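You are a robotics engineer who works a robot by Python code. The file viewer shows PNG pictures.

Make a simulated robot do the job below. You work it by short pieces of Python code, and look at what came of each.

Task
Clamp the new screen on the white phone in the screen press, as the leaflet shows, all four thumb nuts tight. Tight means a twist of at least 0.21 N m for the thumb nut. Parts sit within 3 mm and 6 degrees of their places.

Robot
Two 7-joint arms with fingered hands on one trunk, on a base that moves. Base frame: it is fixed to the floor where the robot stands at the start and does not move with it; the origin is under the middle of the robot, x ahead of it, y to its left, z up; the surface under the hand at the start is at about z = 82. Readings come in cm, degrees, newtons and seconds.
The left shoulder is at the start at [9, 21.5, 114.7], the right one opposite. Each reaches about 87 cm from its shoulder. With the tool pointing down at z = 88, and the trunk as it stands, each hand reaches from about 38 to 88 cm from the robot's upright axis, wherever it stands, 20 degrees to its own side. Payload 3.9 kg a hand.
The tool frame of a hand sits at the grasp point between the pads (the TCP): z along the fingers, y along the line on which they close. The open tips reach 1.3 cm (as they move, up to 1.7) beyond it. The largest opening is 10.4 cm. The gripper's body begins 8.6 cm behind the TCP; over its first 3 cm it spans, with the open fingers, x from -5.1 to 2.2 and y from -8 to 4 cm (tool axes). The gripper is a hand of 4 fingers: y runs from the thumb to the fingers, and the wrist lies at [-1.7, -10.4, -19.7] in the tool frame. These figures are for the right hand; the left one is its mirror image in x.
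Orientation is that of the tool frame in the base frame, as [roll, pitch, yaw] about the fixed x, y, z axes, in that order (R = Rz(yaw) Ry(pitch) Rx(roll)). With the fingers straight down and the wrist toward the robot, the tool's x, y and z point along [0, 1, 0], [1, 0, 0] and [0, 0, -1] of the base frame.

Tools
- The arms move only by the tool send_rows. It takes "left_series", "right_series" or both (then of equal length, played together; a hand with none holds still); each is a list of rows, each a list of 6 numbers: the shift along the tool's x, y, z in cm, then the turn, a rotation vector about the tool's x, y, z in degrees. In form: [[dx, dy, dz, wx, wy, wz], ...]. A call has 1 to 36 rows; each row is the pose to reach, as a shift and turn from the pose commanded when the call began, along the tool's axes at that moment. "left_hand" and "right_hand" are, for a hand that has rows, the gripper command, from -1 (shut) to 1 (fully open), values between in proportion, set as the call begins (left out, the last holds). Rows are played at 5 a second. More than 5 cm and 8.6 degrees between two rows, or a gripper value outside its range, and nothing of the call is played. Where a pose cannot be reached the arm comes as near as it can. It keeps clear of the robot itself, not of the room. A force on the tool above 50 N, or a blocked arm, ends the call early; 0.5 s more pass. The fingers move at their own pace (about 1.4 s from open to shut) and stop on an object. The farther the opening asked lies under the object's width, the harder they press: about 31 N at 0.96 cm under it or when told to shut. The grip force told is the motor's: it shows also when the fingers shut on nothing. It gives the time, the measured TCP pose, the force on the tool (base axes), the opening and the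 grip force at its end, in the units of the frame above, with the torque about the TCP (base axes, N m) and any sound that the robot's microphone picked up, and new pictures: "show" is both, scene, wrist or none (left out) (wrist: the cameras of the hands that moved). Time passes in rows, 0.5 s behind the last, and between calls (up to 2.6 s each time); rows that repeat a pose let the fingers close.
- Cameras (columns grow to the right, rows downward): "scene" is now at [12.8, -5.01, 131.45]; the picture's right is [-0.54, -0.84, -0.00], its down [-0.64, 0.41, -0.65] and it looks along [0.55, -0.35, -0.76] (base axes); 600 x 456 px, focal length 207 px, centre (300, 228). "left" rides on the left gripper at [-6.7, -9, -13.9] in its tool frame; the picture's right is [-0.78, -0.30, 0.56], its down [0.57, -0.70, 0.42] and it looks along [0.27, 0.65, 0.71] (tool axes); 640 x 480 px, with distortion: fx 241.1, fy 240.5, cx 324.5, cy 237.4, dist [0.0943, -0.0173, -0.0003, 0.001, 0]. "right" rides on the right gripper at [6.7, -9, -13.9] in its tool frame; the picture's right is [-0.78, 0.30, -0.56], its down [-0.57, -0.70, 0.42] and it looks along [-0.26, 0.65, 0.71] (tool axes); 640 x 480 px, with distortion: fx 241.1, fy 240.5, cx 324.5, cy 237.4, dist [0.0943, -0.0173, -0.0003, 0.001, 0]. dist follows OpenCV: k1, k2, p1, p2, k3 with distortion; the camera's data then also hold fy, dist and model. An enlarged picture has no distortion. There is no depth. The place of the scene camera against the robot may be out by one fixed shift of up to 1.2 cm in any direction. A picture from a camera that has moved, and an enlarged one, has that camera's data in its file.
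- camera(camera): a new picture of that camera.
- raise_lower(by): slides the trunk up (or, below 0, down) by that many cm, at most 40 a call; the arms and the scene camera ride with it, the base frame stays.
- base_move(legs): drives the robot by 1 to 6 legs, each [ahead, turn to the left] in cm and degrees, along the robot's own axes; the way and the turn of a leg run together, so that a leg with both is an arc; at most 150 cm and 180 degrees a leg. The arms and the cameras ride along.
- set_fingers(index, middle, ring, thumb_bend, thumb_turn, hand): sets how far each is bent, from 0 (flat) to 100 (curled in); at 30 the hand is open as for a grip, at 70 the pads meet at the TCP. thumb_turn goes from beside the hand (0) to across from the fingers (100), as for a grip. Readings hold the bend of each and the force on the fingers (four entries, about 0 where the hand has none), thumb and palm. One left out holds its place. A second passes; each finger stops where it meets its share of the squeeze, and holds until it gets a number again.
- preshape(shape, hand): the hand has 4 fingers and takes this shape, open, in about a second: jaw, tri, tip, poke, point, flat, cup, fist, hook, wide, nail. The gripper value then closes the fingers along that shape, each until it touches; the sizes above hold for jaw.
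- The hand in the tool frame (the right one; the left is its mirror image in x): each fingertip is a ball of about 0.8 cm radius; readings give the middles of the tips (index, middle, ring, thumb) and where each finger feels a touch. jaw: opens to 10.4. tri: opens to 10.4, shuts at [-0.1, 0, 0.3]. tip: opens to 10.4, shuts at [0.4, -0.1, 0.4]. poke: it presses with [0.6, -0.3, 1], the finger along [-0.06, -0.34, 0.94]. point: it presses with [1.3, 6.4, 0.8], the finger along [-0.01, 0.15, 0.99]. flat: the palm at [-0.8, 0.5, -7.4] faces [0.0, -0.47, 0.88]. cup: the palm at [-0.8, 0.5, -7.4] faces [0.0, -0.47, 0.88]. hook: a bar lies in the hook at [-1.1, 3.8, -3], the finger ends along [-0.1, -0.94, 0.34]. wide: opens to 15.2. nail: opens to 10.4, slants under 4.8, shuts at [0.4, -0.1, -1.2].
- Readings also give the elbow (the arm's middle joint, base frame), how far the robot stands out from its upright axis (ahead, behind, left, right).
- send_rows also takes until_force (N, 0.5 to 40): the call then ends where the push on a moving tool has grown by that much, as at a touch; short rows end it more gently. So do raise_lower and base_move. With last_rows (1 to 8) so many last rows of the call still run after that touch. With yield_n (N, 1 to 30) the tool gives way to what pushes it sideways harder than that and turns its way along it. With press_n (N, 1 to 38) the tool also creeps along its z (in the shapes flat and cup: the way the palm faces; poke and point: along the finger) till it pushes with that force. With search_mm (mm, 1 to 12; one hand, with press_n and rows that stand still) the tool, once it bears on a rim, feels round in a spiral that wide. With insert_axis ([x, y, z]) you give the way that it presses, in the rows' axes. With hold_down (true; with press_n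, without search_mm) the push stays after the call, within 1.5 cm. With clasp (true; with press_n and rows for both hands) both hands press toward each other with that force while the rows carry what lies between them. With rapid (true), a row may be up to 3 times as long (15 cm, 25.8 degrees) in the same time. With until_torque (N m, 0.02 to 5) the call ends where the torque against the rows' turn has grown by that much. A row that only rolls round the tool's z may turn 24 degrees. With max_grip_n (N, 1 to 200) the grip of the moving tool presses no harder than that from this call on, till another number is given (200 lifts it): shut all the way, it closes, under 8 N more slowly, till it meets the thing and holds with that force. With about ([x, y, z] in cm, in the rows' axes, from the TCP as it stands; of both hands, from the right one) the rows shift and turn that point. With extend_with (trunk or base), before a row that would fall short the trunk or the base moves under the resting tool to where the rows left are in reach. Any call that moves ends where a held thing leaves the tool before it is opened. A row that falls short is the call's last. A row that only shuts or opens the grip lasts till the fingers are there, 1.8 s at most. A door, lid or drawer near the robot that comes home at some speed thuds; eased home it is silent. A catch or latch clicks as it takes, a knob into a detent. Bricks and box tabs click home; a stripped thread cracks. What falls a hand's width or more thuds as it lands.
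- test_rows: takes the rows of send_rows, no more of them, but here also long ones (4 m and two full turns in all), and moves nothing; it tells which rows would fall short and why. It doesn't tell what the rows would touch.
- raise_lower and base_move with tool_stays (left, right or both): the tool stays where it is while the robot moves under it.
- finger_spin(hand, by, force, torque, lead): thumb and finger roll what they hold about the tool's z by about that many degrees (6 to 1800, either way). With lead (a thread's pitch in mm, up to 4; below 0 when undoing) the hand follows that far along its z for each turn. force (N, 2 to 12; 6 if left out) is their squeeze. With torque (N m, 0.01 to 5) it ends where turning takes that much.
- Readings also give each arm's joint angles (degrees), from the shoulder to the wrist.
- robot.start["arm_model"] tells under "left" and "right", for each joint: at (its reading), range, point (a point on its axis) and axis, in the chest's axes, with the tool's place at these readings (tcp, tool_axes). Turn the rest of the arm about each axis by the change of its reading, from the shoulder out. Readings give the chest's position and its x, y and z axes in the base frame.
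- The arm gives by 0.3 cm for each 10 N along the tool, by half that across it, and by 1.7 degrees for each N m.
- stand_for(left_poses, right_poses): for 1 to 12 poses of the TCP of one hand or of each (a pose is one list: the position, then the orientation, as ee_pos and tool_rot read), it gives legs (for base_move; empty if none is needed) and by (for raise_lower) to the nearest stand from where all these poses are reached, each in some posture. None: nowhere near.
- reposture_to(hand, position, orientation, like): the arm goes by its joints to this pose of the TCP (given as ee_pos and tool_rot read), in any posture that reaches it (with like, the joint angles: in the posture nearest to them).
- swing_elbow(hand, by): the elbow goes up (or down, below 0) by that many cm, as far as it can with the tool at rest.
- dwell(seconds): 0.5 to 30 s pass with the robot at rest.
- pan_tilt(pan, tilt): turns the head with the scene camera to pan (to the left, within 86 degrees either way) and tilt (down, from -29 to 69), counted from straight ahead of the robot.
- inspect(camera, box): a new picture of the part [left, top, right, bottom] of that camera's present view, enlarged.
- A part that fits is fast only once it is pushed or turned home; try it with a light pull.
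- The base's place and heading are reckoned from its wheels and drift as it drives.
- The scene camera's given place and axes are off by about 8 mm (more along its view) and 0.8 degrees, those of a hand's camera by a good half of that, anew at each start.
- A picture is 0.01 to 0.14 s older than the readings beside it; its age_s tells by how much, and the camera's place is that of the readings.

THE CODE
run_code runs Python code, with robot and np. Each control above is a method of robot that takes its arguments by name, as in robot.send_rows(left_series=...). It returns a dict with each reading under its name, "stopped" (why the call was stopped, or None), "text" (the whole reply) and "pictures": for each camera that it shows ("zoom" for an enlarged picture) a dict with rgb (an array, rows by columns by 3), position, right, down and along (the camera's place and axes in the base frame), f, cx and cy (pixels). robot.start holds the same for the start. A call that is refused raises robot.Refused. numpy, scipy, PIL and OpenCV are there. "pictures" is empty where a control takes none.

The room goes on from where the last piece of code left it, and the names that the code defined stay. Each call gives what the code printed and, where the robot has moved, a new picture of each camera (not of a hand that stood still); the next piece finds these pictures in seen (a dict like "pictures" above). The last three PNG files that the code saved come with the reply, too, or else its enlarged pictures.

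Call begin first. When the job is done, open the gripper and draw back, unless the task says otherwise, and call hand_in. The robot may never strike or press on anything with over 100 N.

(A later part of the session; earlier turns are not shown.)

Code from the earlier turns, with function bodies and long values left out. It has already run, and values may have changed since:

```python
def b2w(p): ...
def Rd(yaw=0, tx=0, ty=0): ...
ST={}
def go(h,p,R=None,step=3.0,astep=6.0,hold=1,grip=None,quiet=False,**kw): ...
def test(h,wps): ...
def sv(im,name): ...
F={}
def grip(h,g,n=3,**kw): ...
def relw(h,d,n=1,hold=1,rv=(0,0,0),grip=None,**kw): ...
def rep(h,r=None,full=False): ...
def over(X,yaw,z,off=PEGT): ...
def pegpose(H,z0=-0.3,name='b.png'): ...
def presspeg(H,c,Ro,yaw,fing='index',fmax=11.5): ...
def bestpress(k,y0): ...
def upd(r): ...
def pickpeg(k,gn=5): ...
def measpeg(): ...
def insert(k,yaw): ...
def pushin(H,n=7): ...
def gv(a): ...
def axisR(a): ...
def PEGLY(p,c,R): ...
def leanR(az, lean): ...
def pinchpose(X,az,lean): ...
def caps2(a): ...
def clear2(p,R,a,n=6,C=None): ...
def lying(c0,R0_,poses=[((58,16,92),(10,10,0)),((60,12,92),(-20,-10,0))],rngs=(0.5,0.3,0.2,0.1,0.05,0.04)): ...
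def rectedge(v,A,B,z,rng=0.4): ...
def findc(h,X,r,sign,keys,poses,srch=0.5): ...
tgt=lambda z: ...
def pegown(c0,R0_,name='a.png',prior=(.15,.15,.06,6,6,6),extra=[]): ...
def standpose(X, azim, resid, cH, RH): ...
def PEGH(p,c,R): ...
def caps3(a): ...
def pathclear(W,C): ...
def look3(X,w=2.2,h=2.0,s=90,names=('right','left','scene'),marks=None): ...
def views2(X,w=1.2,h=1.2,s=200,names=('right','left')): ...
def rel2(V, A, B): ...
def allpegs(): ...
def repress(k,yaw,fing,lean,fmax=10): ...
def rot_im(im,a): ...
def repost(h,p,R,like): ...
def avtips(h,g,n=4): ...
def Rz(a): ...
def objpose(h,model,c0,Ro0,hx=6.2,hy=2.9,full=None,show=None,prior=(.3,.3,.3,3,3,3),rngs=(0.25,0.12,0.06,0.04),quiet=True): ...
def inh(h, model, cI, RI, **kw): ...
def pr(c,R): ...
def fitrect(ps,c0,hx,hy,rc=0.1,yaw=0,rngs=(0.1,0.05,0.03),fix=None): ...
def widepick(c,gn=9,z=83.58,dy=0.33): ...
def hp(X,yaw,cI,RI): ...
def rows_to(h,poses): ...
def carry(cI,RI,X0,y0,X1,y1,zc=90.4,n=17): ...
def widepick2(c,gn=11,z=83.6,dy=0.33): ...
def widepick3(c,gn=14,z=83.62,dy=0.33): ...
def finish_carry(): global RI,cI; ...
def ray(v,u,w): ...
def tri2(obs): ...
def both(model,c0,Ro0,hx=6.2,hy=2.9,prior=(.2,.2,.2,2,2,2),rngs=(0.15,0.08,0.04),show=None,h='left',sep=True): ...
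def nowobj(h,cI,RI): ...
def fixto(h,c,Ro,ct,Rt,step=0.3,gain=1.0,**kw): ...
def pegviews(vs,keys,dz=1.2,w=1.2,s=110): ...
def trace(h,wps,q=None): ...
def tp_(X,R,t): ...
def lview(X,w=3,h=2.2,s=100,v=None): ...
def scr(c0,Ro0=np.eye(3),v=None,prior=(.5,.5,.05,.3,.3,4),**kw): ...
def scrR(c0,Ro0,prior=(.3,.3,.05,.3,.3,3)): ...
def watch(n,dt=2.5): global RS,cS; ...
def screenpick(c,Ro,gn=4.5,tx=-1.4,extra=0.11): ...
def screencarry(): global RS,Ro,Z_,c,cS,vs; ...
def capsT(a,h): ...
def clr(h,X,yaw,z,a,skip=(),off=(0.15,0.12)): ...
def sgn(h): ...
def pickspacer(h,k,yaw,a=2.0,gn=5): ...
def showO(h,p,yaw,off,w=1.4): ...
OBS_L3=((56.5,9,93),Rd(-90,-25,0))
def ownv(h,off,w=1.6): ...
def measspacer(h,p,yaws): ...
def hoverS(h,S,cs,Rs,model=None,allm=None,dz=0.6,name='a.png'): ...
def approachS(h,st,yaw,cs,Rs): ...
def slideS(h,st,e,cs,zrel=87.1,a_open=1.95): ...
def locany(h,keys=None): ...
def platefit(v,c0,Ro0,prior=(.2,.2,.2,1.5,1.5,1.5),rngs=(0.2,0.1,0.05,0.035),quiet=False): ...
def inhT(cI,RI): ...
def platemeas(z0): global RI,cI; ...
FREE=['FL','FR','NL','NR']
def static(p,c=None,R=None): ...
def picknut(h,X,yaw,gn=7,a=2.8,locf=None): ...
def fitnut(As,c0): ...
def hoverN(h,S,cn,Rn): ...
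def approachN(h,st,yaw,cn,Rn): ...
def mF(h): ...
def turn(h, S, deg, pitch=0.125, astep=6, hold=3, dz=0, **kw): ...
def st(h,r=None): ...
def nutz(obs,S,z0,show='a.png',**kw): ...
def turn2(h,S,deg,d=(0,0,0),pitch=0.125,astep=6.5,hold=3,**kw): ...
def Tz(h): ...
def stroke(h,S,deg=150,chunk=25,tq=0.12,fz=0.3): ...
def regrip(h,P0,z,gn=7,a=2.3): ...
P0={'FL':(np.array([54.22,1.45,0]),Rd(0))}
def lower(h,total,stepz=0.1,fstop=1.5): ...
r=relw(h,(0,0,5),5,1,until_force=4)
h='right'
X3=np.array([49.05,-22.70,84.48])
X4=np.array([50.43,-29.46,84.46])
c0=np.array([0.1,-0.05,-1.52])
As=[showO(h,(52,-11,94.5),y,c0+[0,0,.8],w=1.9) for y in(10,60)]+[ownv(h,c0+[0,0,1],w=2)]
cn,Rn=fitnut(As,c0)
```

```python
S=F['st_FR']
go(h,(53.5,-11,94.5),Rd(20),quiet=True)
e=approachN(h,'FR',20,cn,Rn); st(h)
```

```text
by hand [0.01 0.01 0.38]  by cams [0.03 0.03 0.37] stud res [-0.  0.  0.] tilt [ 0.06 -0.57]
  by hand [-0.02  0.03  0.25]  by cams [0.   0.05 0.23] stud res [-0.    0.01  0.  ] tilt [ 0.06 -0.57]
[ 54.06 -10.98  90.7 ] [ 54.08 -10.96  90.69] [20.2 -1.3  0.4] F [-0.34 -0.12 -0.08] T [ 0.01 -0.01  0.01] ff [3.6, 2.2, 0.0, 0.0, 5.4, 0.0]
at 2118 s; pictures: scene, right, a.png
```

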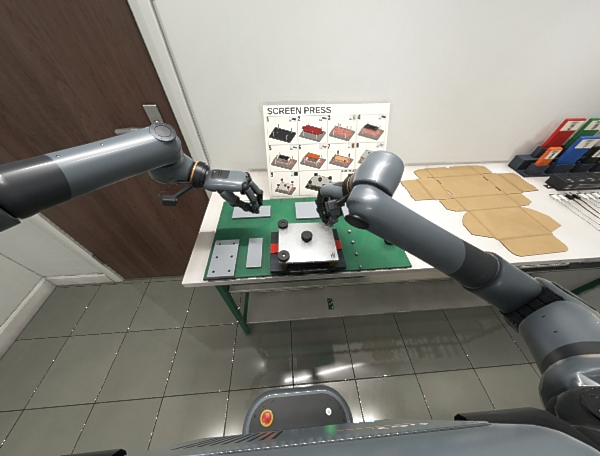

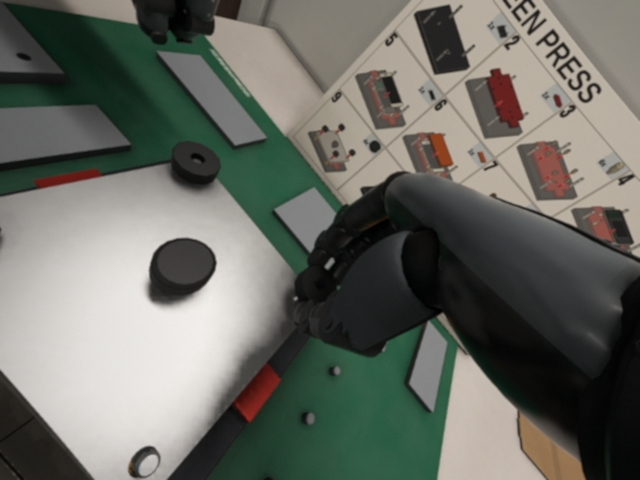

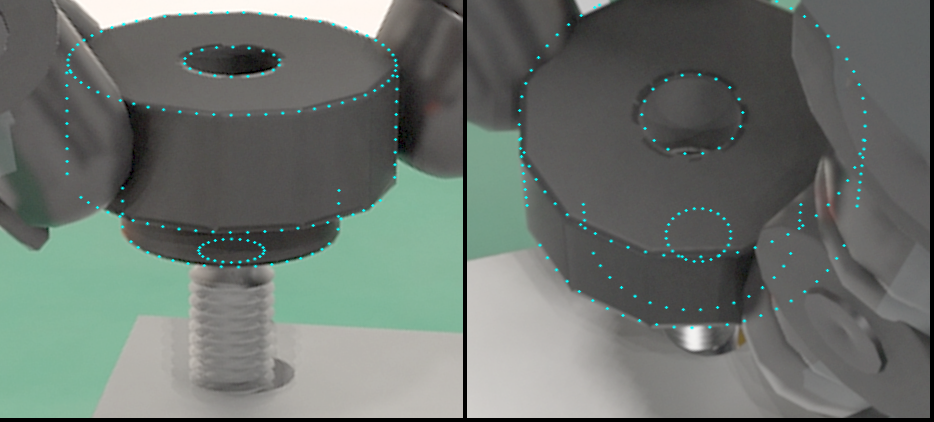

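```python
relw(h,(0,-0.04,0),1,1)
lower(h,1.15)
e=hoverN(h,S,cn,Rn)
```

```text
0.1 [-0.34 -0.13 -0.17];   0.21 [ 0.14 -0.19 -0.4 ];   0.31 [ 0.12 -0.3   0.11];   0.4 [ 0.04 -0.14 -0.31];   0.5 [-0.04 -0.05  0.18];   0.6 [ 0.33  0.12 -0.28];   0.71 [-0.01  0.15  0.08];   0.8 [ 0.04  0.33 -0.41];   0.91 [ 0.35  0.16 -0.19];   1.0 [ 0.4   0.26 -0.43];   1.1 [0.43 0.01 1.68];
  by hand [ 0.01 -0.03 -0.8 ]  by cams [ 0.   -0.03 -0.78] stud res [0. 0. 0.] tilt [ 0.24 -0.27]
at 2131 s; pictures: scene, right, a.png
```

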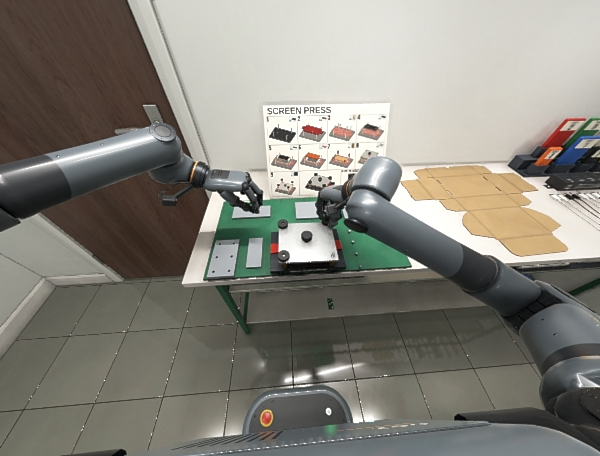

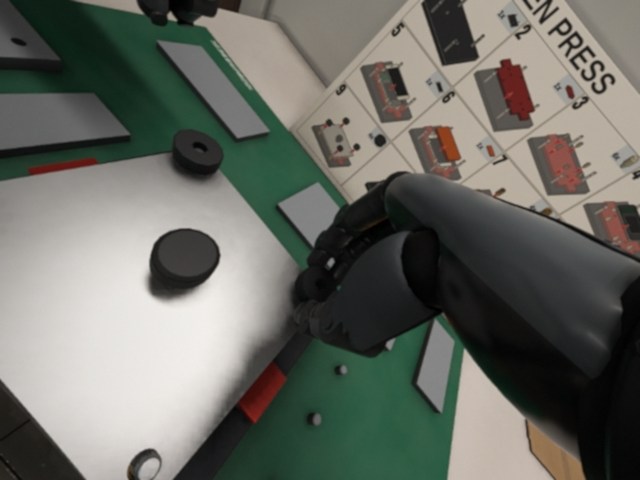

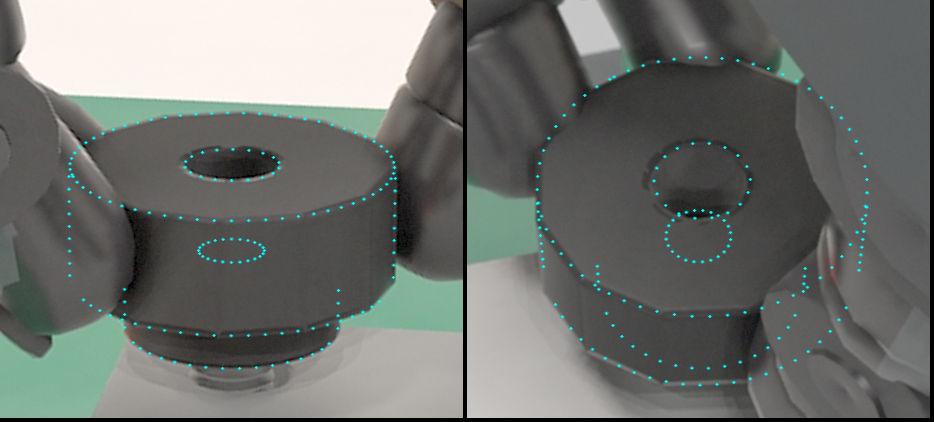

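```python
FREE.remove('FR')
ok=stroke(h,S,deg=20,fz=1.2)
P0['FR']=(np.r_[S[:2]-(Rz(150)@np.array([0.15,0.02,0]))[:2],0],Rd(150))
zn=88.27
if regrip(h,P0['FR'],zn+1.55):
    st(h)
    stroke(h,S,fz=1.0)
c,_=nutz('left',S,zn-0.05)
```

```text
[ 0.1 -0.   0.2]/0.03
regrip z 89.82 [[0.78, 1.4, 0.4], [-0.72, 1.15, 0.29], None, [0.13, -1.18, 0.3]] [4.3, 1.8, 0.0, 0.0, 5.7, 0.0] [-0.08  0.86 -0.16]
[ 54.47 -10.91  89.82] [ 54.52 -10.86  89.82] [149.7  -0.1  -0.3] F [-0.08  0.86 -0.16] T [-0.07  0.    0.  ] ff [4.3, 1.8, 0.0, 0.0, 5.7, 0.0]  
   [0.4 0.2 0.3]/0.02 [ 1.3 -0.3  1.3]/-0.02 [ 1.1 -1.1  0.6]/0.02 [ 1.  -1.2  0.7]/0.02 [ 0.3 -2.2  2.4]/0.03 [-0.3 -0.7  1.8]/-0.01
  nut bottom [ 54.29 -10.85  88.22] tilt [ 0.18 -0.06]
at 2151 s; pictures: scene, right, a.png
```

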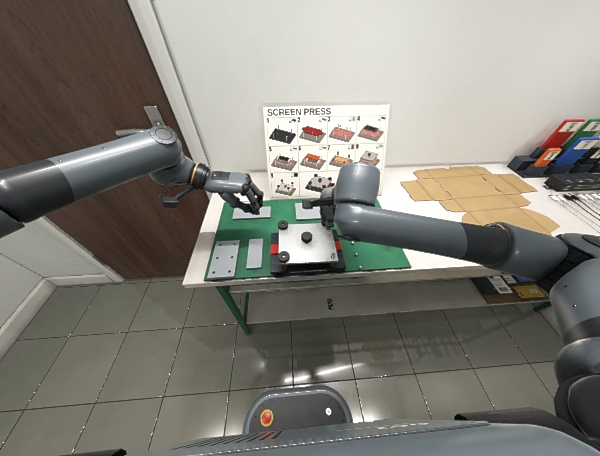

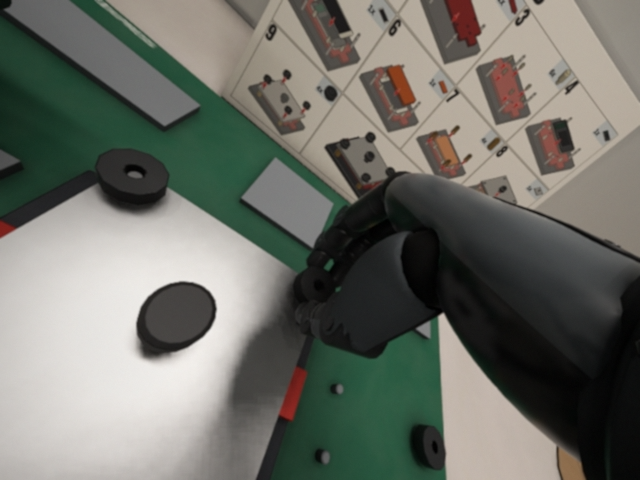

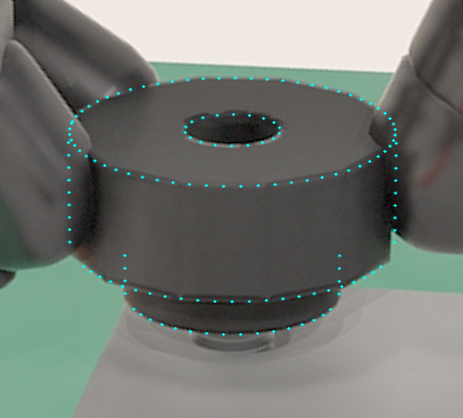

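```python
zn=88.22
def rundown(h,k,zn,n,deg=150,dz=1.58):
    S=F['st_'+k]
    for i in range(n):
        if not regrip(h,P0[k],zn+dz): return None
        if not stroke(h,S,deg=deg): return None
        zn-=0.125*deg/360
    return zn
z=rundown(h,'FR',zn,3); c,_=nutz('left',S,z or 88.1)
if z:
    z=rundown(h,'FR',c[2],3); c,_=nutz('left',S,z or 87.95)
```

```text
regrip z 89.8 [[0.67, 1.51, 0.39], [-0.73, 1.34, 0.46], None, [-0.08, -1.31, 0.3]] [5.2, 2.5, 0.0, 0.0, 5.3, 0.1] [-1.82  0.44 -0.1 ]
   [-0.9  1.5  0.4]/0.01 [ 2.1  1.4 -0.1]/0.03 [2.5 0.  0. ]/-0.01 [ 1.5 -0.9  0.9]/0.04 [-0.4 -0.7  1. ]/0.07 [-0.1 -0.5  0.2]/0.02
regrip z 89.75 [[0.53, 1.47, 0.38], [-0.72, 1.37, 0.4], None, [-0.13, -1.41, 0.29]] [3.1, 3.0, 0.0, 0.0, 5.8, 0.0] [-0.05  0.06  0.01]
   [ 0.2  0.5 -0. ]/-0.02 [ 1.8 -0.6  0.4]/0.05 [ 2.1 -2.1  0.8]/0.02 [ 0.3 -0.7  0.8]/0.00 [-1.  -1.5  0.2]/0.06 [-0.6 -0.2  1.2]/0.03
regrip z 89.7 [[0.57, 1.4, 0.41], [-0.97, 1.22, 0.35], None, [0.1, -1.39, 0.34]] [3.9, 3.0, 0.0, 0.1, 6.5, 0.0] [-0.23  0.14  0.22]
   [ 0.1 -0.4  0.6]/0.02 [2.2 0.1 0.3]/0.01 [-0.3 -0.7  0.6]/0.01 [ 0.5 -1.1  0.7]/0.04 [-1.  -0.5  0.4]/0.05 [ 0.  -2.1  0.3]/0.00
  nut bottom [ 54.3  -10.85  88.08] tilt [ 0.19 -0.22]
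regrip z 89.66 [[0.75, 1.38, 0.48], [-0.78, 1.15, 0.43], None, [0.08, -1.35, 0.33]] [4.3, 2.0, 0.1, 0.1, 4.4, 0.1] [-1.24  0.88  0.43]
   [-0.   1.6 -0.2]/0.00 [ 1.5 -0.1  0.2]/0.04 [ 0.9 -1.2  0.1]/0.01 [-0.2 -2.5  0.2]/0.04 [-1.6 -2.8  0.3]/0.05 [-1.3 -2.9  0. ]/0.06
regrip z 89.6 [[0.68, 1.51, 0.49], [-0.7, 1.22, 0.37], None, [0.01, -1.26, 0.29]] [6.9, 2.8, 0.0, 0.0, 6.6, 0.1] [-1.9   0.42  0.14]
   [-0.7  1.9  1.7]/0.01 [-0.8  0.9  0.4]/0.00 [ 1.9 -0.3  0.3]/0.03 [ 0.6 -2.   0.4]/0.01 [-1.5 -3.   0.2]/0.04 [-0.7 -1.7  0.3]/0.00
regrip z 89.55 [[0.48, 1.67, 0.36], [-0.7, 1.58, 0.29], None, [-0.12, -1.31, 0.17]] [3.0, 1.4, 0.1, 0.1, 3.1, 0.0] [-0.84  0.35 -0.08]
   [-1.1  0.6  0.2]/0.03 [-0.  -0.   0.1]/0.02 [-0.2 -0.2 -0.1]/0.02 [ 0.3 -1.3  0.3]/0.02 [ 0.4 -1.2  1.3]/0.03 [-0.4 -0.7  0.5]/0.00
  nut bottom [ 54.29 -10.86  87.93] tilt [0.24 0.01]
at 2259 s; pictures: scene, right, a.png
```

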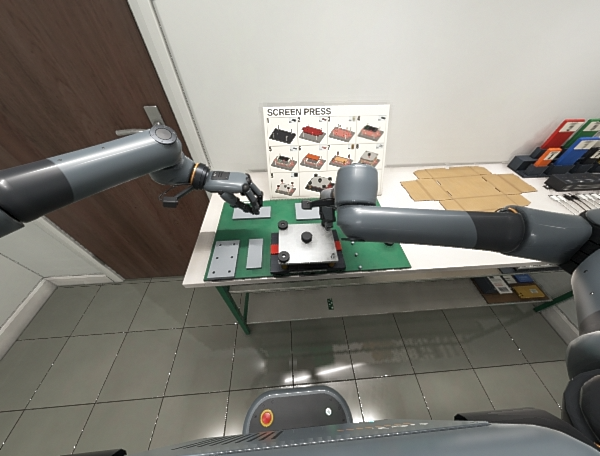

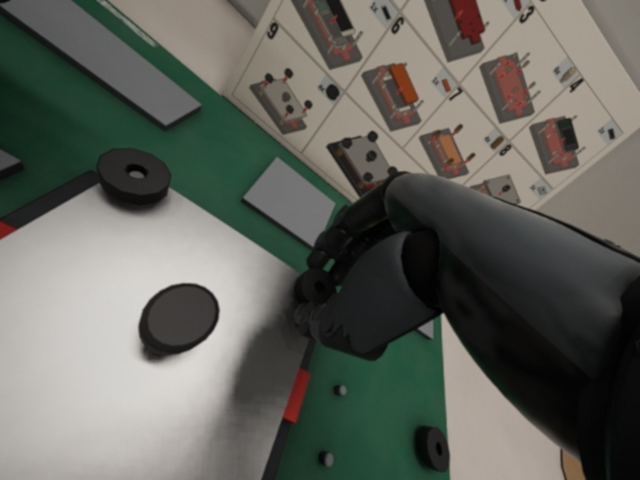

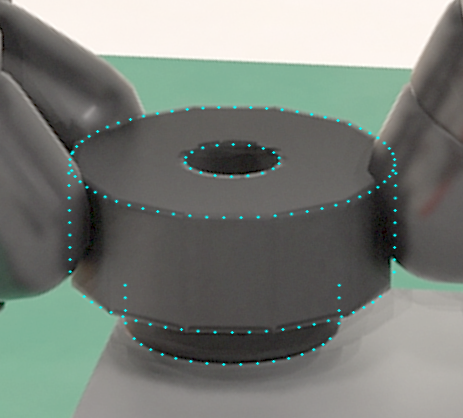

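```python
z=rundown(h,'FR',87.93,1); c,_=nutz('left',S,87.88)
grip(h,gv(2.4),5); r=relw(h,(0,0,5),5,1,until_force=4); rep(h,r,True)
go(h,(53,-17,95),Rd(30),quiet=True); rep(h,None,True)
for y in (12,30):
    print(y,clr(h,X4,y,84.4,2.8),test(h,[over(X4,y,94,(-0.05,0)),over(X4,y,84.4,(-0.05,0))])[:40])
```

```text
regrip z 89.51 [[0.54, 1.37, 0.41], [-0.75, 1.26, 0.38], None, [-0.06, -1.42, 0.31]] [4.1, 2.7, 0.0, 0.0, 4.8, 0.1] [-1.5   0.65  0.05]
   [-1.4 -0.4  0. ]/0.03 [1.7 0.2 0. ]/0.02 [ 1.6 -0.7  0.7]/0.05 [1.6 0.  0. ]/0.02 [0.5 0.2 0.6]/0.02 [ 2.3 -0.4  0.3]/0.03
  nut bottom [ 54.29 -10.85  87.87] tilt [ 0.19 -0.08]
right: est=[ 54.15 -10.88  94.37] p=[ 54.1  -10.88  94.3 ] ang=[-0.3 -0.3 -0.2] F=[-0.27 -0.65 -0.6 ] T=[-0.    0.01  0.  ] open=3.03 grip=0.1
   q=[66.0, 68.1, -66.2, 131.1, 48.9, -79.4, 81.4] elbow=[ 27.89 -43.85 112.54] chestz=112.17
   ff=[0.1, 0.1, 0.0, 0.1, 0.0, 0.0] bend=[57.0, 58.0, 95.0, 57.0, 100.0] tips=[[0.85, 2.4, 0.41], [-1.13, 2.39, 0.39], [-2.97, -0.7, -5.42], [-0.05, -2.4, 0.33]]
right: est=[ 53.04 -16.97  95.04] p=[ 53.09 -16.91  95.11] ang=[30.5  0.   0.1] F=[-1.09  0.52 -0.8 ] T=[-0.03 -0.   -0.02] open=3.03 grip=0.1
   q=[59.4, 87.4, -60.4, 132.7, 69.8, -51.1, 38.2] elbow=[ 19.76 -48.41 116.81] chestz=113.0
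   ff=[0.1, 0.0, 0.0, 0.1, 0.0, 0.0] bend=[57.0, 58.0, 95.0, 57.0, 100.0] tips=[[0.85, 2.4, 0.41], [-1.13, 2.39, 0.39], [-2.97, -0.7, -5.42], [-0.05, -2.4, 0.33]]
12 (0.14, 'mid', 'mat') every row is in reach
right fingertips a
30 (0.14, 'mid', 'mat') every row is in reach
right fingertips a
at 2284 s; pictures: scene, right, a.png
```

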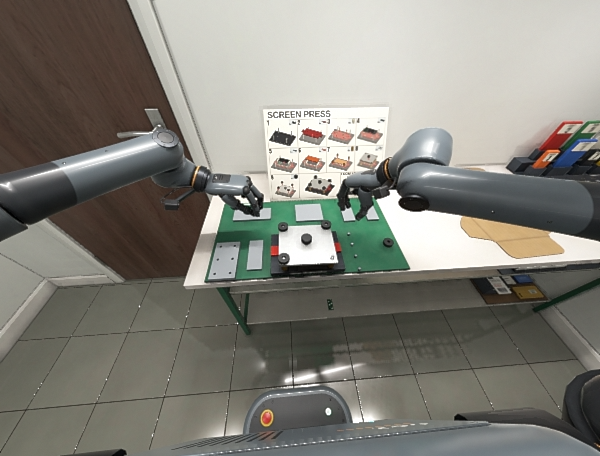

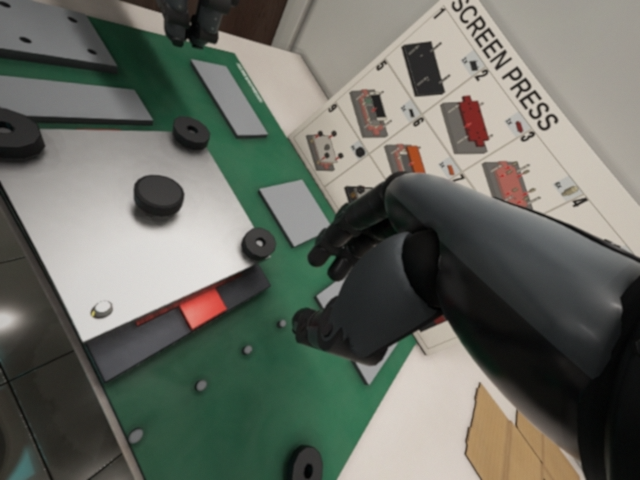

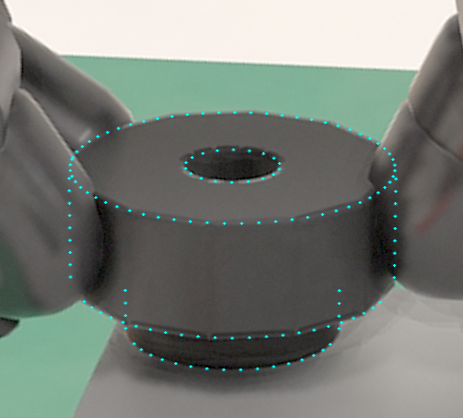

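```python
r=upd(robot.swing_elbow(hand='right',by=-12)); rep(h,r,True)
print(picknut(h,X4+[0.05,-0.08,0],20))
```

```text
right: est=[ 53.04 -16.97  95.04] p=[ 53.2  -16.97  95.01] ang=[30.1  0.2  0.2] F=[ 0.34 -0.29  0.4 ] T=[0.01 0.01 0.01] open=3.03 grip=0.0
   q=[30.4, 66.3, -25.9, 130.4, 61.3, -72.6, 28.9] elbow=[ 20.73 -47.16 104.69] chestz=113.03
   ff=[0.0, 0.0, 0.0, 0.0, 0.0, 0.1] bend=[57.0, 58.0, 95.0, 57.0, 100.0] tips=[[0.85, 2.4, 0.41], [-1.13, 2.39, 0.39], [-2.97, -0.7, -5.42], [-0.05, -2.4, 0.33]]
  nut [ 50.5  -29.48  84.46] 1.94
  nut [ 50.5  -29.49  84.46] 1.81
  grip [[0.49, 1.2, 0.37], [-0.66, 1.21, 0.35], None, [0.0, -1.6, 0.37]] [4.5, 2.9, 0.1, 0.0, 7.1, 0.1] [0.0, 0.24, 0.28]
  held [[0.48, 1.18, 0.38], [-0.64, 1.19, 0.38], None, [0.03, -1.48, 0.34]] [4.5, 3.0, 0.1, 0.1, 6.9, 0.0]
True
at 2297 s; pictures: scene, right, a.png
```

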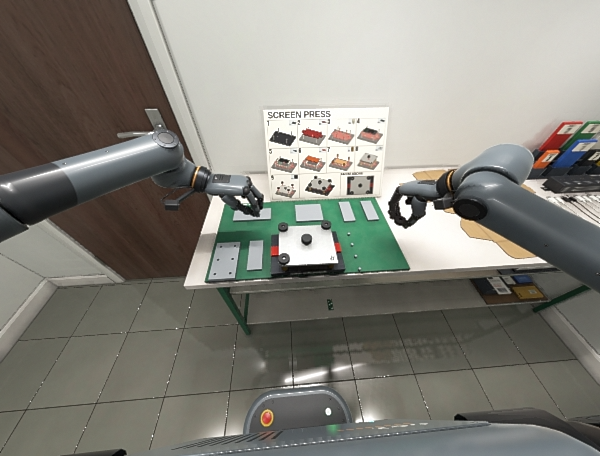

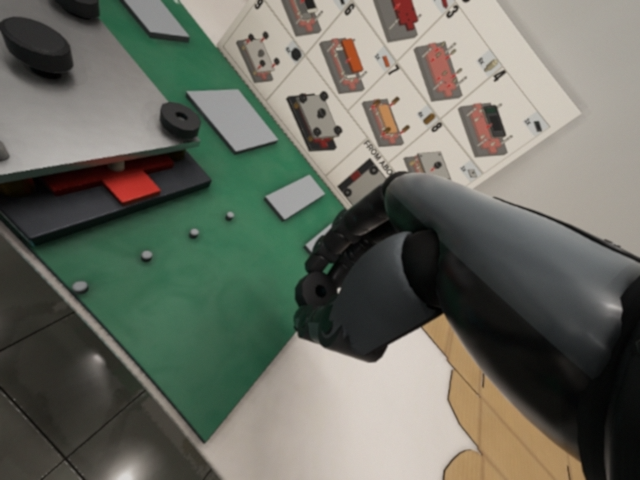

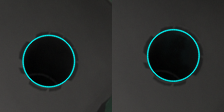

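```python
c0=np.array([-0.1,-0.05,-1.48])
As=[showO(h,(52,-11,94.5),y,c0+[0,0,.8],w=1.9) for y in(10,60)]+[ownv(h,c0+[0,0,1],w=2)]
cn,Rn=fitnut(As,c0); print(cn,np.degrees([-Rn[1,2],Rn[0,2]]))
S=F['st_NR']
for y0 in (15,25):
    print(y0,test(h,[over(S,y0,94,(-0.05,0))]+[over(S,y,89.5,(-0.05,0)) for y in list(range(y0,166,20))+list(range(160,y0-1,-20))])[:300])
```

```text
fit [-0.11 -0.2  -1.47] rot [-2.08  0.04 -0.  ] inl 459 / 563 sd [0.   0.01 0.   0.11 0.13 0.01]
[-0.11 -0.2  -1.47] [-2.07  0.04]
15 every row is in reach
right fingertips at the last pose, as now bent (base frame): [[37.5, -26.1, 89.1], [37.5, -28.0, 89.2], [35.4, -29.8, 96.1], [33.7, -26.7, 89.3]]
25 every row is in reach
right fingertips at the last pose, as now bent (base frame): [[37.1, -25.6, 89.1], [37.8, -27.4, 89.2], [36.4, -29.8, 96.1], [33.8, -27.5, 89.3]]
at 2302 s; pictures: scene, right, b.png
```

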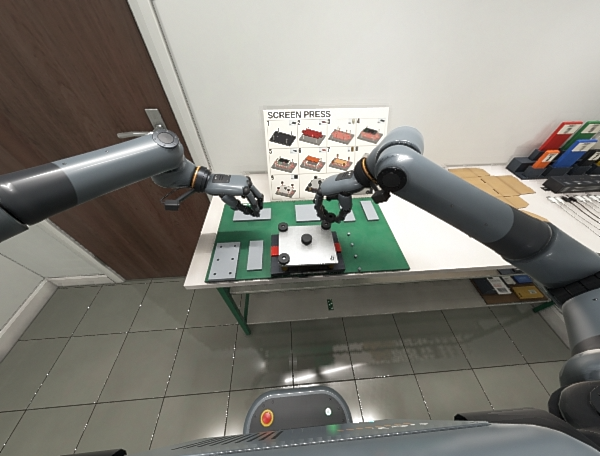

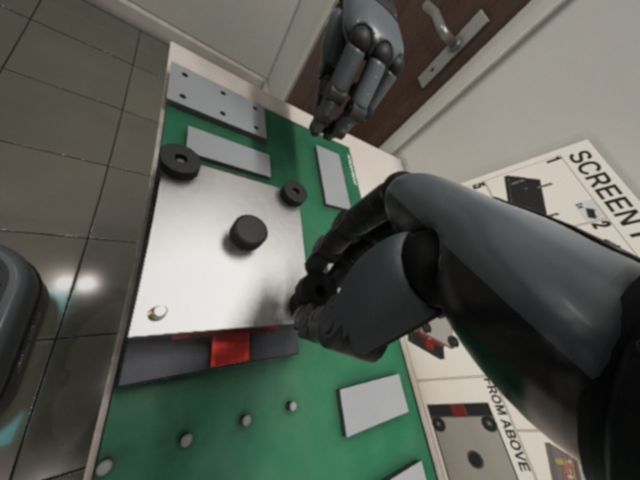

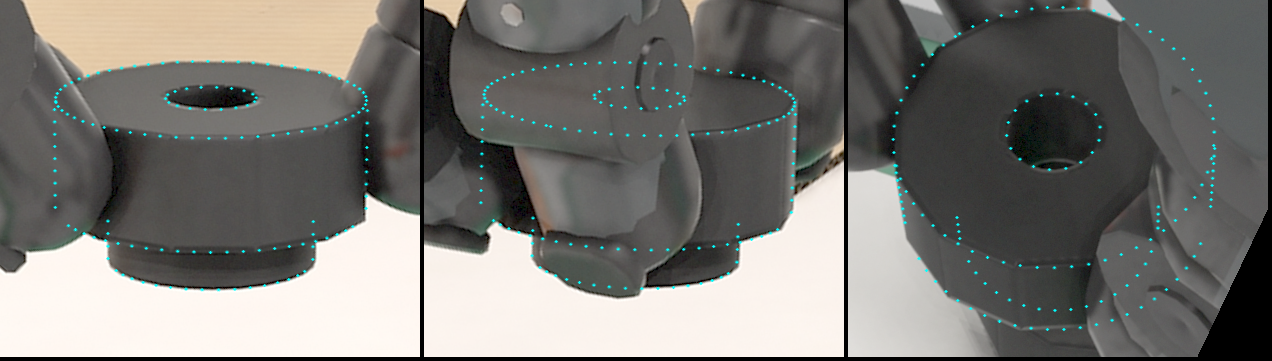

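```python
go(h,(45,-11,94.5),Rd(30),quiet=True)
e=approachN(h,'NR',30,cn,Rn); st(h)
```

```text
by hand [0.   0.01 0.41]  by cams [0.03 0.04 0.44] stud res [ 0.01 -0.01  0.  ] tilt [-0.46  0.24]
  by hand [-0.05 -0.11  0.24]  by cams [-0.04 -0.06  0.24] stud res [ 0.01 -0.01  0.  ] tilt [-0.45  0.2 ]
[ 43.48 -10.76  90.77] [ 43.5  -10.7   90.84] [30.2  0.1  1.8] F [ 0.09 -0.06  0.11] T [-0.    0.01 -0.03] ff [5.2, 3.7, 0.0, 0.0, 7.0, 0.0]
at 2307 s; pictures: scene, right, a.png
```

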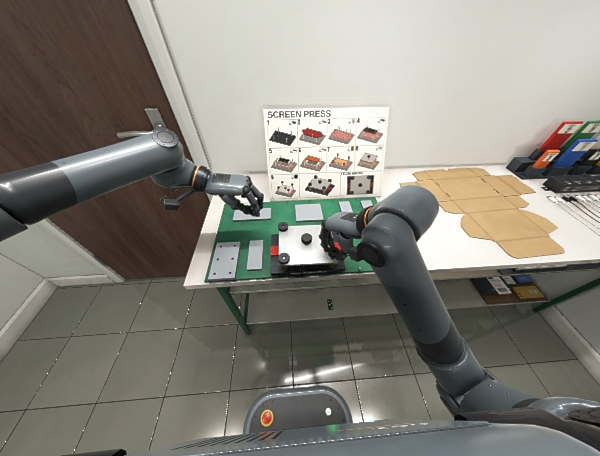

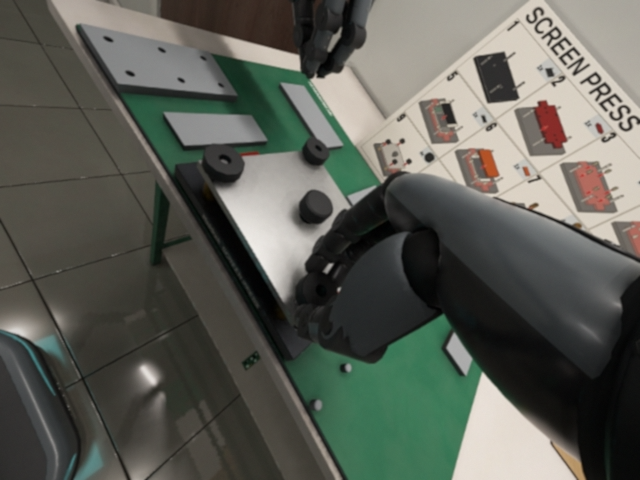

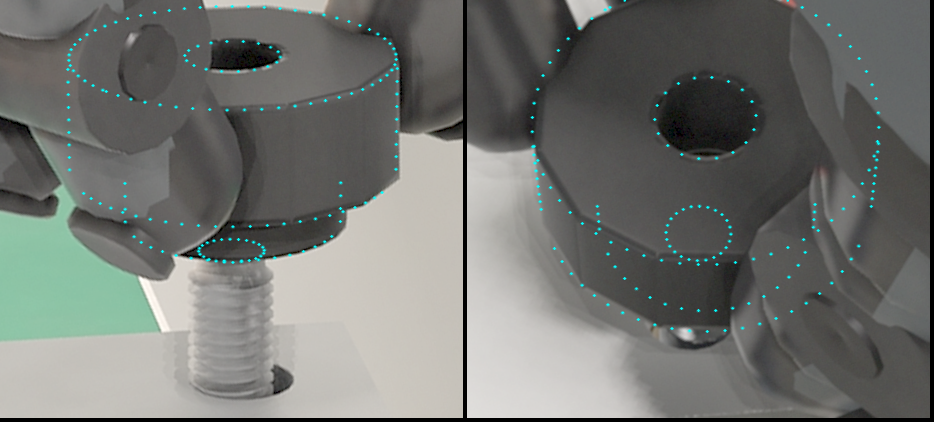

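```python
relw(h,(0.035,0.065,0),1,2); e=hoverN(h,S,cn,Rn)
if np.linalg.norm(e[:2])>0.04: relw(h,(-0.7*e[0],-0.7*e[1],0),1,2)
lower(h,1.2)
e=hoverN(h,S,cn,Rn)
```

```text
by hand [-0.02 -0.01  0.21]  by cams [-0.    0.03  0.22] stud res [ 0.01 -0.01 -0.  ] tilt [-0.5   0.23]
   0.1 [ 0.26 -0.04 -0.02];   0.21 [-0.2   0.11 -0.13];   0.3 [ 0.18 -0.12 -0.27];   0.39 [-0.29  0.21 -0.1 ];   0.48 [-0.   -0.07 -0.18];   0.57 [-0.02 -0.12 -0.42];   0.67 [ 0.38 -0.    0.15];   0.77 [-0.06  0.2   0.01];   0.86 [-0.03 -0.28 -0.24];   0.96 [-0.23 -0.79 -0.52];   1.05 [ 2.04 -0.71  2.2 ];
  by hand [-0.01  0.03 -0.84]  by cams [ 0.03  0.01 -0.76] stud res [-0.01  0.   -0.  ] tilt [-0.03 -0.06]
at 2320 s; pictures: scene, right, a.png
```

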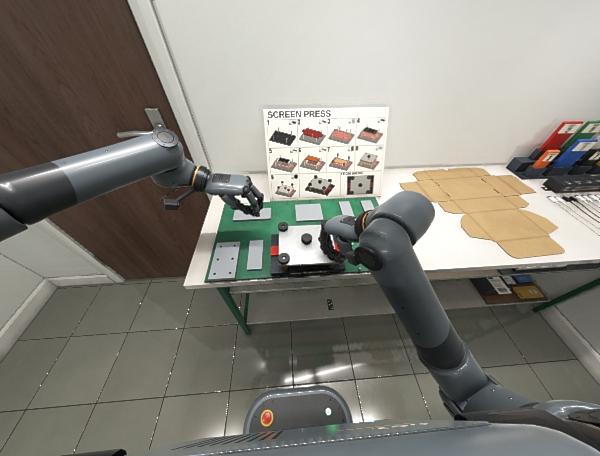

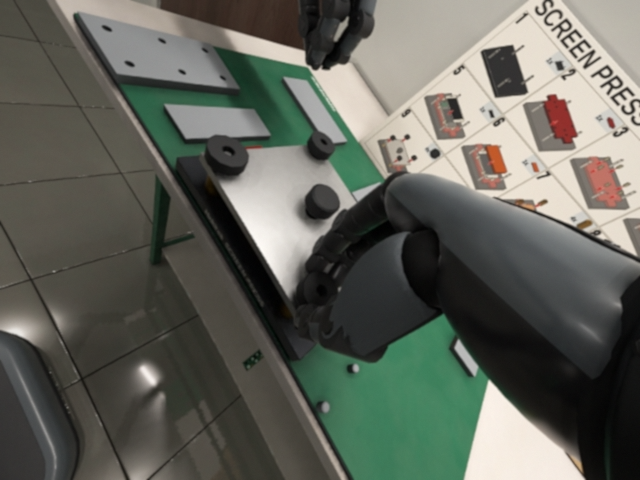

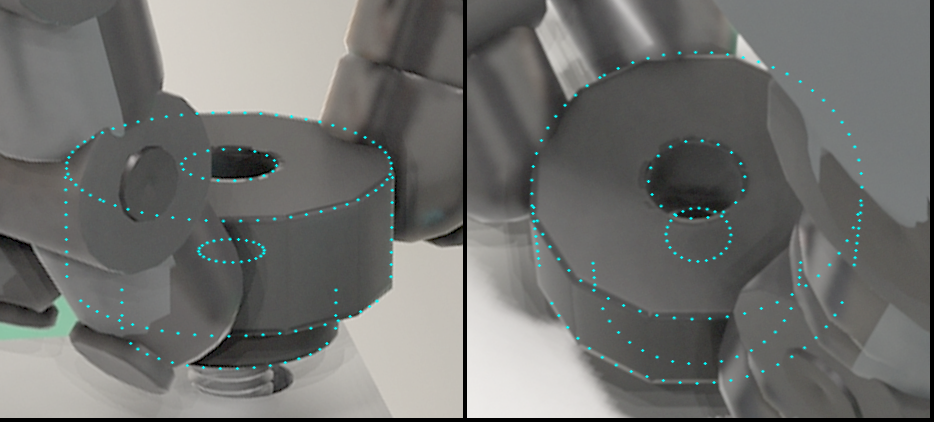

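```python
FREE.remove('NR')
ok=stroke(h,S,deg=12,fz=1.2)
P0['NR']=(np.r_[S[:2]-(Rz(160)@np.array([0.12,0.0,0]))[:2],0],Rd(160))
zn=88.28
if regrip(h,P0['NR'],zn+1.55):
    stroke(h,S,deg=140,fz=1.0)
c,_=nutz('left',S,zn-0.05); rep(h,None,True)
z=rundown(h,'NR',c[2],3,deg=140); c,_=nutz('left',S,z or 88.1); rep(h,None,True)
```

```text
[ 0.5 -0.6  2.4]/0.06
regrip z 89.83 [[0.45, 1.39, 0.43], [-0.74, 1.38, 0.47], None, [-0.16, -1.3, 0.31]] [3.9, 1.9, 0.1, 0.0, 4.6, 0.1] [-1.18 -0.05 -0.09]
   [-0.7  0.3  0. ]/0.01 [-0.2  0.3  0.4]/0.06 [0.6 0.3 1. ]/0.06 [0.2 0.3 3.1]/0.04 [ 2.2  0.3 -0.1]/0.04 [0.1 0.1 0. ]/0.06
  nut bottom [ 43.51 -10.84  88.23] tilt [-0.04 -0.08]
right: est=[ 43.46 -10.85  89.75] p=[ 43.48 -10.92  89.78] ang=[20.  -0.1  0. ] F=[-0.34  0.29  0.5 ] T=[ 0.02 -0.02  0.06] open=2.08 grip=5.3
   q=[8.1, 24.6, -28.4, 143.8, 14.5, -100.7, 26.3] elbow=[ 13.99 -33.12  86.74] chestz=112.59
   ff=[4.5, 2.6, 0.0, 0.0, 5.0, 0.0] bend=[61.0, 62.0, 100.0, 61.0, 100.0] tips=[[0.8, 1.87, 0.44], [-1.06, 1.83, 0.39], [-2.97, -0.54, -6.31], [-0.05, -2.01, 0.34]]
regrip z 89.81 [[0.54, 1.49, 0.39], [-0.72, 1.4, 0.38], None, [-0.14, -1.33, 0.26]] [2.5, 2.9, 0.0, 0.0, 4.4, 0.0] [-0.09  1.13 -0.02]
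   [ 0.1 -0.1  0.4]/0.00 [1.6 0.3 0.1]/0.04 [ 0.6 -0.1 -0.3]/0.06 [ 0.8  0.2 -0.1]/0.04 [ 0.6  0.1 -0.2]/0.03 [ 0.8 -0.2  1. ]/0.06
regrip z 89.76 [[0.62, 1.5, 0.36], [-0.71, 1.34, 0.37], None, [0.03, -1.26, 0.24]] [4.2, 2.5, 0.0, 0.0, 6.2, 0.0] [-0.15 -0.03  0.05]
   [-0.5 -0.   0.5]/0.03 [ 2.1 -0.4  0.1]/0.05 [ 1.7 -0.9 -0.1]/0.01 [-0.4 -1.1  0.6]/0.02 [ 0.  -1.2 -0.2]/0.02 [ 0.2 -0.5  0.5]/0.00
regrip z 89.71 [[0.6, 1.4, 0.51], [-0.71, 1.3, 0.44], None, [-0.06, -1.25, 0.36]] [4.6, 2.2, 0.0, 0.1, 4.8, 0.0] [-1.53  0.06  0.12]
   [-0.6  0.2  0.4]/0.01 [ 0.3 -0.4  0.6]/0.01 [ 2.3 -0.6  0.9]/0.02 [ 1.4 -2.   1. ]/0.01 [ 1.4 -2.2 -0.1]/0.03 [-0.4 -1.1  0.8]/0.04
  nut bottom [ 43.51 -10.84  88.09] tilt [-0.06  0.03]
right: est=[ 43.5  -10.96  89.77] p=[ 43.44 -11.    89.87] ang=[20.4 -0.3  0.1] F=[-0.13 -1.25  0.9 ] T=[ 0.03 -0.04  0.04] open=1.82 grip=5.3
   q=[8.2, 25.5, -28.0, 143.8, 15.5, -100.0, 26.4] elbow=[ 14.01 -33.31  86.75] chestz=112.61
   ff=[3.8, 1.1, 0.0, 0.0, 6.1, 0.0] bend=[61.0, 63.0, 100.0, 63.0, 100.0] tips=[[0.78, 1.87, 0.49], [-1.04, 1.71, 0.43], [-2.98, -0.49, -6.27], [-0.05, -1.97, 0.34]]
at 2392 s; pictures: scene, right, a.png
```

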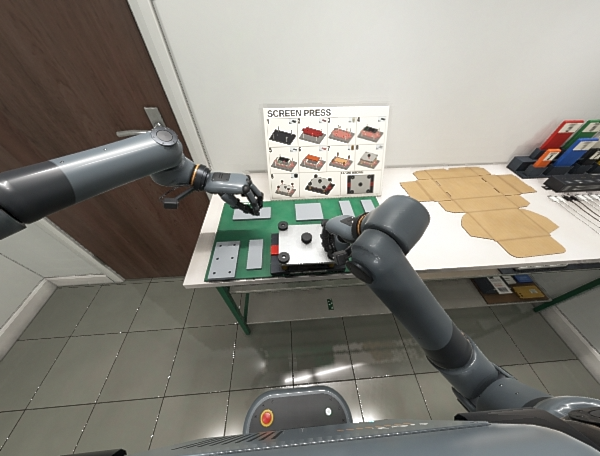

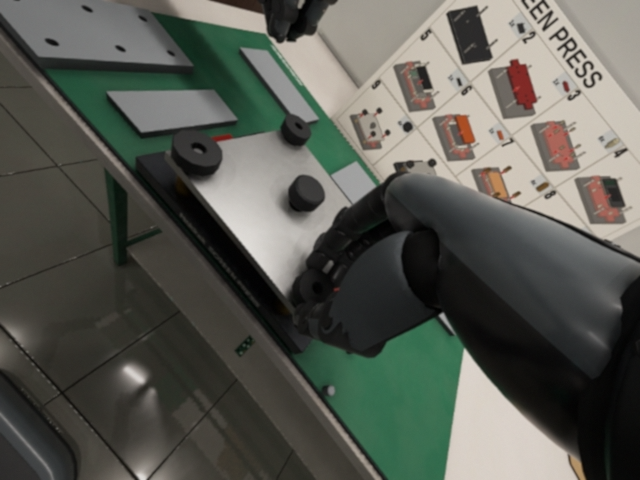

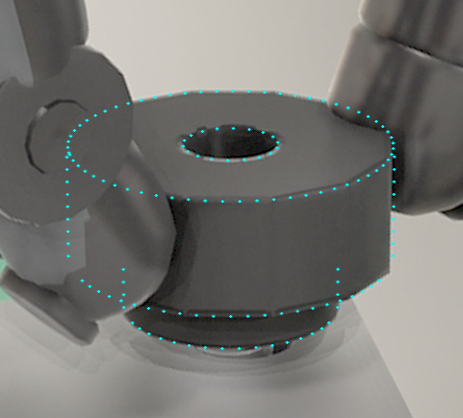

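```python
z=rundown(h,'NR',88.09,5,deg=140,dz=1.6); c,_=nutz('left',S,z or 87.87); rep(h,None,True)
```

```text
regrip z 89.69 [[0.72, 1.42, 0.41], [-0.69, 1.34, 0.39], None, [0.07, -1.29, 0.23]] [3.2, 2.4, 0.0, 0.1, 4.9, 0.0] [-0.49  0.18 -0.04]
   [0.  0.3 0.3]/0.04 [1.9 0.2 0.7]/0.01 [ 2.5 -0.6  0.9]/0.03 [ 1.  -2.1 -0.1]/0.01 [ 1.3 -3.2  0.1]/0.02 [-0.7 -2.7  0.5]/0.02
regrip z 89.64 [[0.85, 1.56, 0.42], [-0.76, 1.25, 0.37], None, [0.1, -1.37, 0.32]] [4.0, 2.4, 0.0, 0.0, 5.5, 0.1] [-0.62  0.38  0.34]
   [1.2 0.  0.4]/0.04 [ 1.7 -0.5  0.3]/0.05 [ 1.  -0.6 -0. ]/0.04 [-0.  -2.2  1. ]/0.04 [ 1.2 -2.3  1.5]/0.03 [-1.1 -0.2  0.3]/0.03
regrip z 89.59 [[0.65, 1.53, 0.41], [-0.67, 1.26, 0.45], None, [0.0, -1.17, 0.33]] [2.1, 1.7, 0.0, 0.0, 3.1, 0.1] [-0.42  0.27 -0.01]
   [1.4 0.8 0.1]/0.06 [2.2 0.4 0.5]/0.03 [ 2.9 -0.8 -0.1]/0.00 [ 1.8 -2.7  0.2]/0.04 [ 0.2 -2.7  0.6]/0.01 [-0.4 -1.9 -0.1]/0.03
regrip z 89.54 [[0.76, 1.34, 0.37], [-0.73, 1.26, 0.42], None, [0.14, -1.33, 0.26]] [3.7, 2.4, 0.0, 0.0, 6.2, 0.0] [-0.21 -0.02  0.2 ]
   [ 0.1 -0.4  0.4]/0.03 [ 1.5 -0.8  0.6]/0.05 [ 2.  -1.5  0.5]/0.05 [ 1.8 -2.1  0. ]/0.03 [ 1.4 -1.9 -0.1]/0.01 [-1.3 -0.5 -0. ]/0.05
regrip z 89.5 [[0.8, 1.38, 0.42], [-0.74, 1.23, 0.44], None, [0.14, -1.33, 0.19]] [4.5, 2.6, 0.0, 0.0, 5.8, 0.0] [-1.29  0.47 -0.32]
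   [-0.6  0.2  0.3]/0.00 [2.5 0.5 0.5]/0.01 [ 2.2 -0.   0.2]/0.03 [ 0.6 -1.6  0.7]/0.02 [-0.8 -2.   0.2]/0.05 [-0.8 -1.   0.3]/0.02
  nut bottom [ 43.51 -10.85  87.86] tilt [0.07 0.02]
right: est=[ 43.49 -11.02  89.47] p=[ 43.52 -11.11  89.57] ang=[20.  -0.2 -0.1] F=[-1.81 -0.86  0.8 ] T=[ 0.02 -0.02  0.02] open=2.12 grip=6.8
   q=[8.1, 30.9, -30.0, 143.7, 17.0, -96.3, 30.6] elbow=[ 14.08 -35.51  88.49] chestz=113.57
   ff=[4.3, 1.3, 0.0, 0.0, 6.5, 0.1] bend=[61.0, 64.0, 100.0, 61.0, 100.0] tips=[[0.78, 1.93, 0.46], [-1.19, 1.6, 0.38], [-3.02, -0.42, -6.4], [0.02, -2.05, 0.34]]
at 2479 s; pictures: scene, a.png
```

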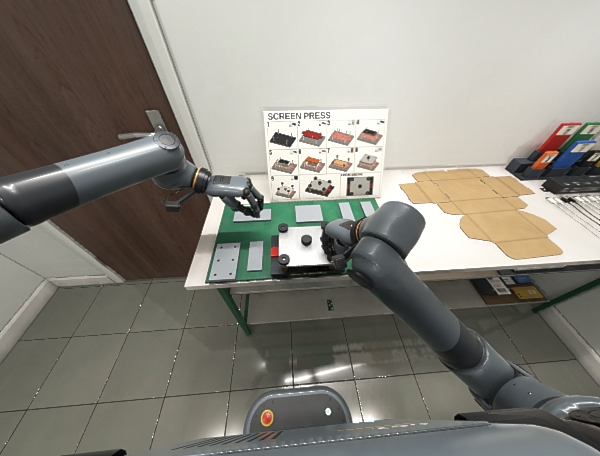

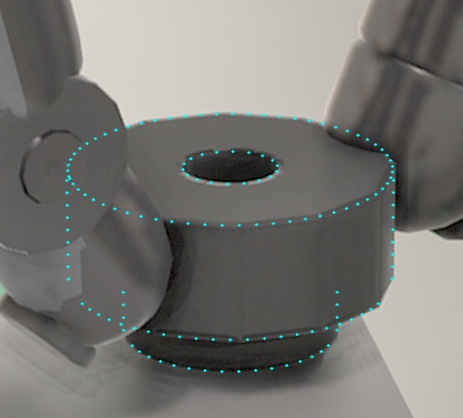

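```python
r=robot.inspect(camera='scene',box=[262,160,392,202]); sv(r['pictures']['zoom']['rgb'],'a.png')
grip(h,gv(2.3),5)
go(h,np.r_[P0['NR'][0][:2],89.46],Rd(150),astep=8,hold=1,quiet=True,until_force=4)
def tq(h,n=6):
    T=[];Fm=[]
    for i in range(n):
        r=upd(robot.dwell(seconds=0.5)); T.append(b2w(ST[h+'_torque'])); Fm.append(mF(h))
    return np.mean(T,0),np.std(T,0),np.mean(Fm,0)
print(tq(h,12)); print(robot.dwell(seconds=2)['text'][:600])
```

```text
(array([-0.01, -0.  , -0.01]), array([0.02, 0.02, 0.02]), array([-0.07,  0.05,  0.02]))
clock: 2493.4
left_ee_pos: [55.47, -13.52, 93.11]
left_tool_rot: [154.8, -0.1, -22.8]
left_ft_force: [-1.2, 0.5, -0.4]
left_mean force: [-0.04, 0.13, -0.02]
left_torque: [-0.01, 0.01, 0.04]
left_opening: 0.0
left_gripper_force: 5.1
left_shape: tri
left_bend: [70.0, 71.0, 100.0, 70.0, 100.0]
left_finger forces: [0.0, 0.1, 0.1, 0.1, 0.1, 0.0]
left_fingertips: [[-0.65, 0.51, 0.39], [1.06, 0.6, 0.32], [2.96, -0.52, -6.3], [0.08, -0.45, 0.18]]
left_joint angles: [67.3, 67.5, -66.2, 93.8, 147.2, -53.0, -73.2]
left_elbow: [42.79, 29.1, 114.35]
right_ee_pos: [36.01, -26.89, 89.51]
right_tool_rot: [-18
at 2493 s; pictures: scene, right, a.png
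```

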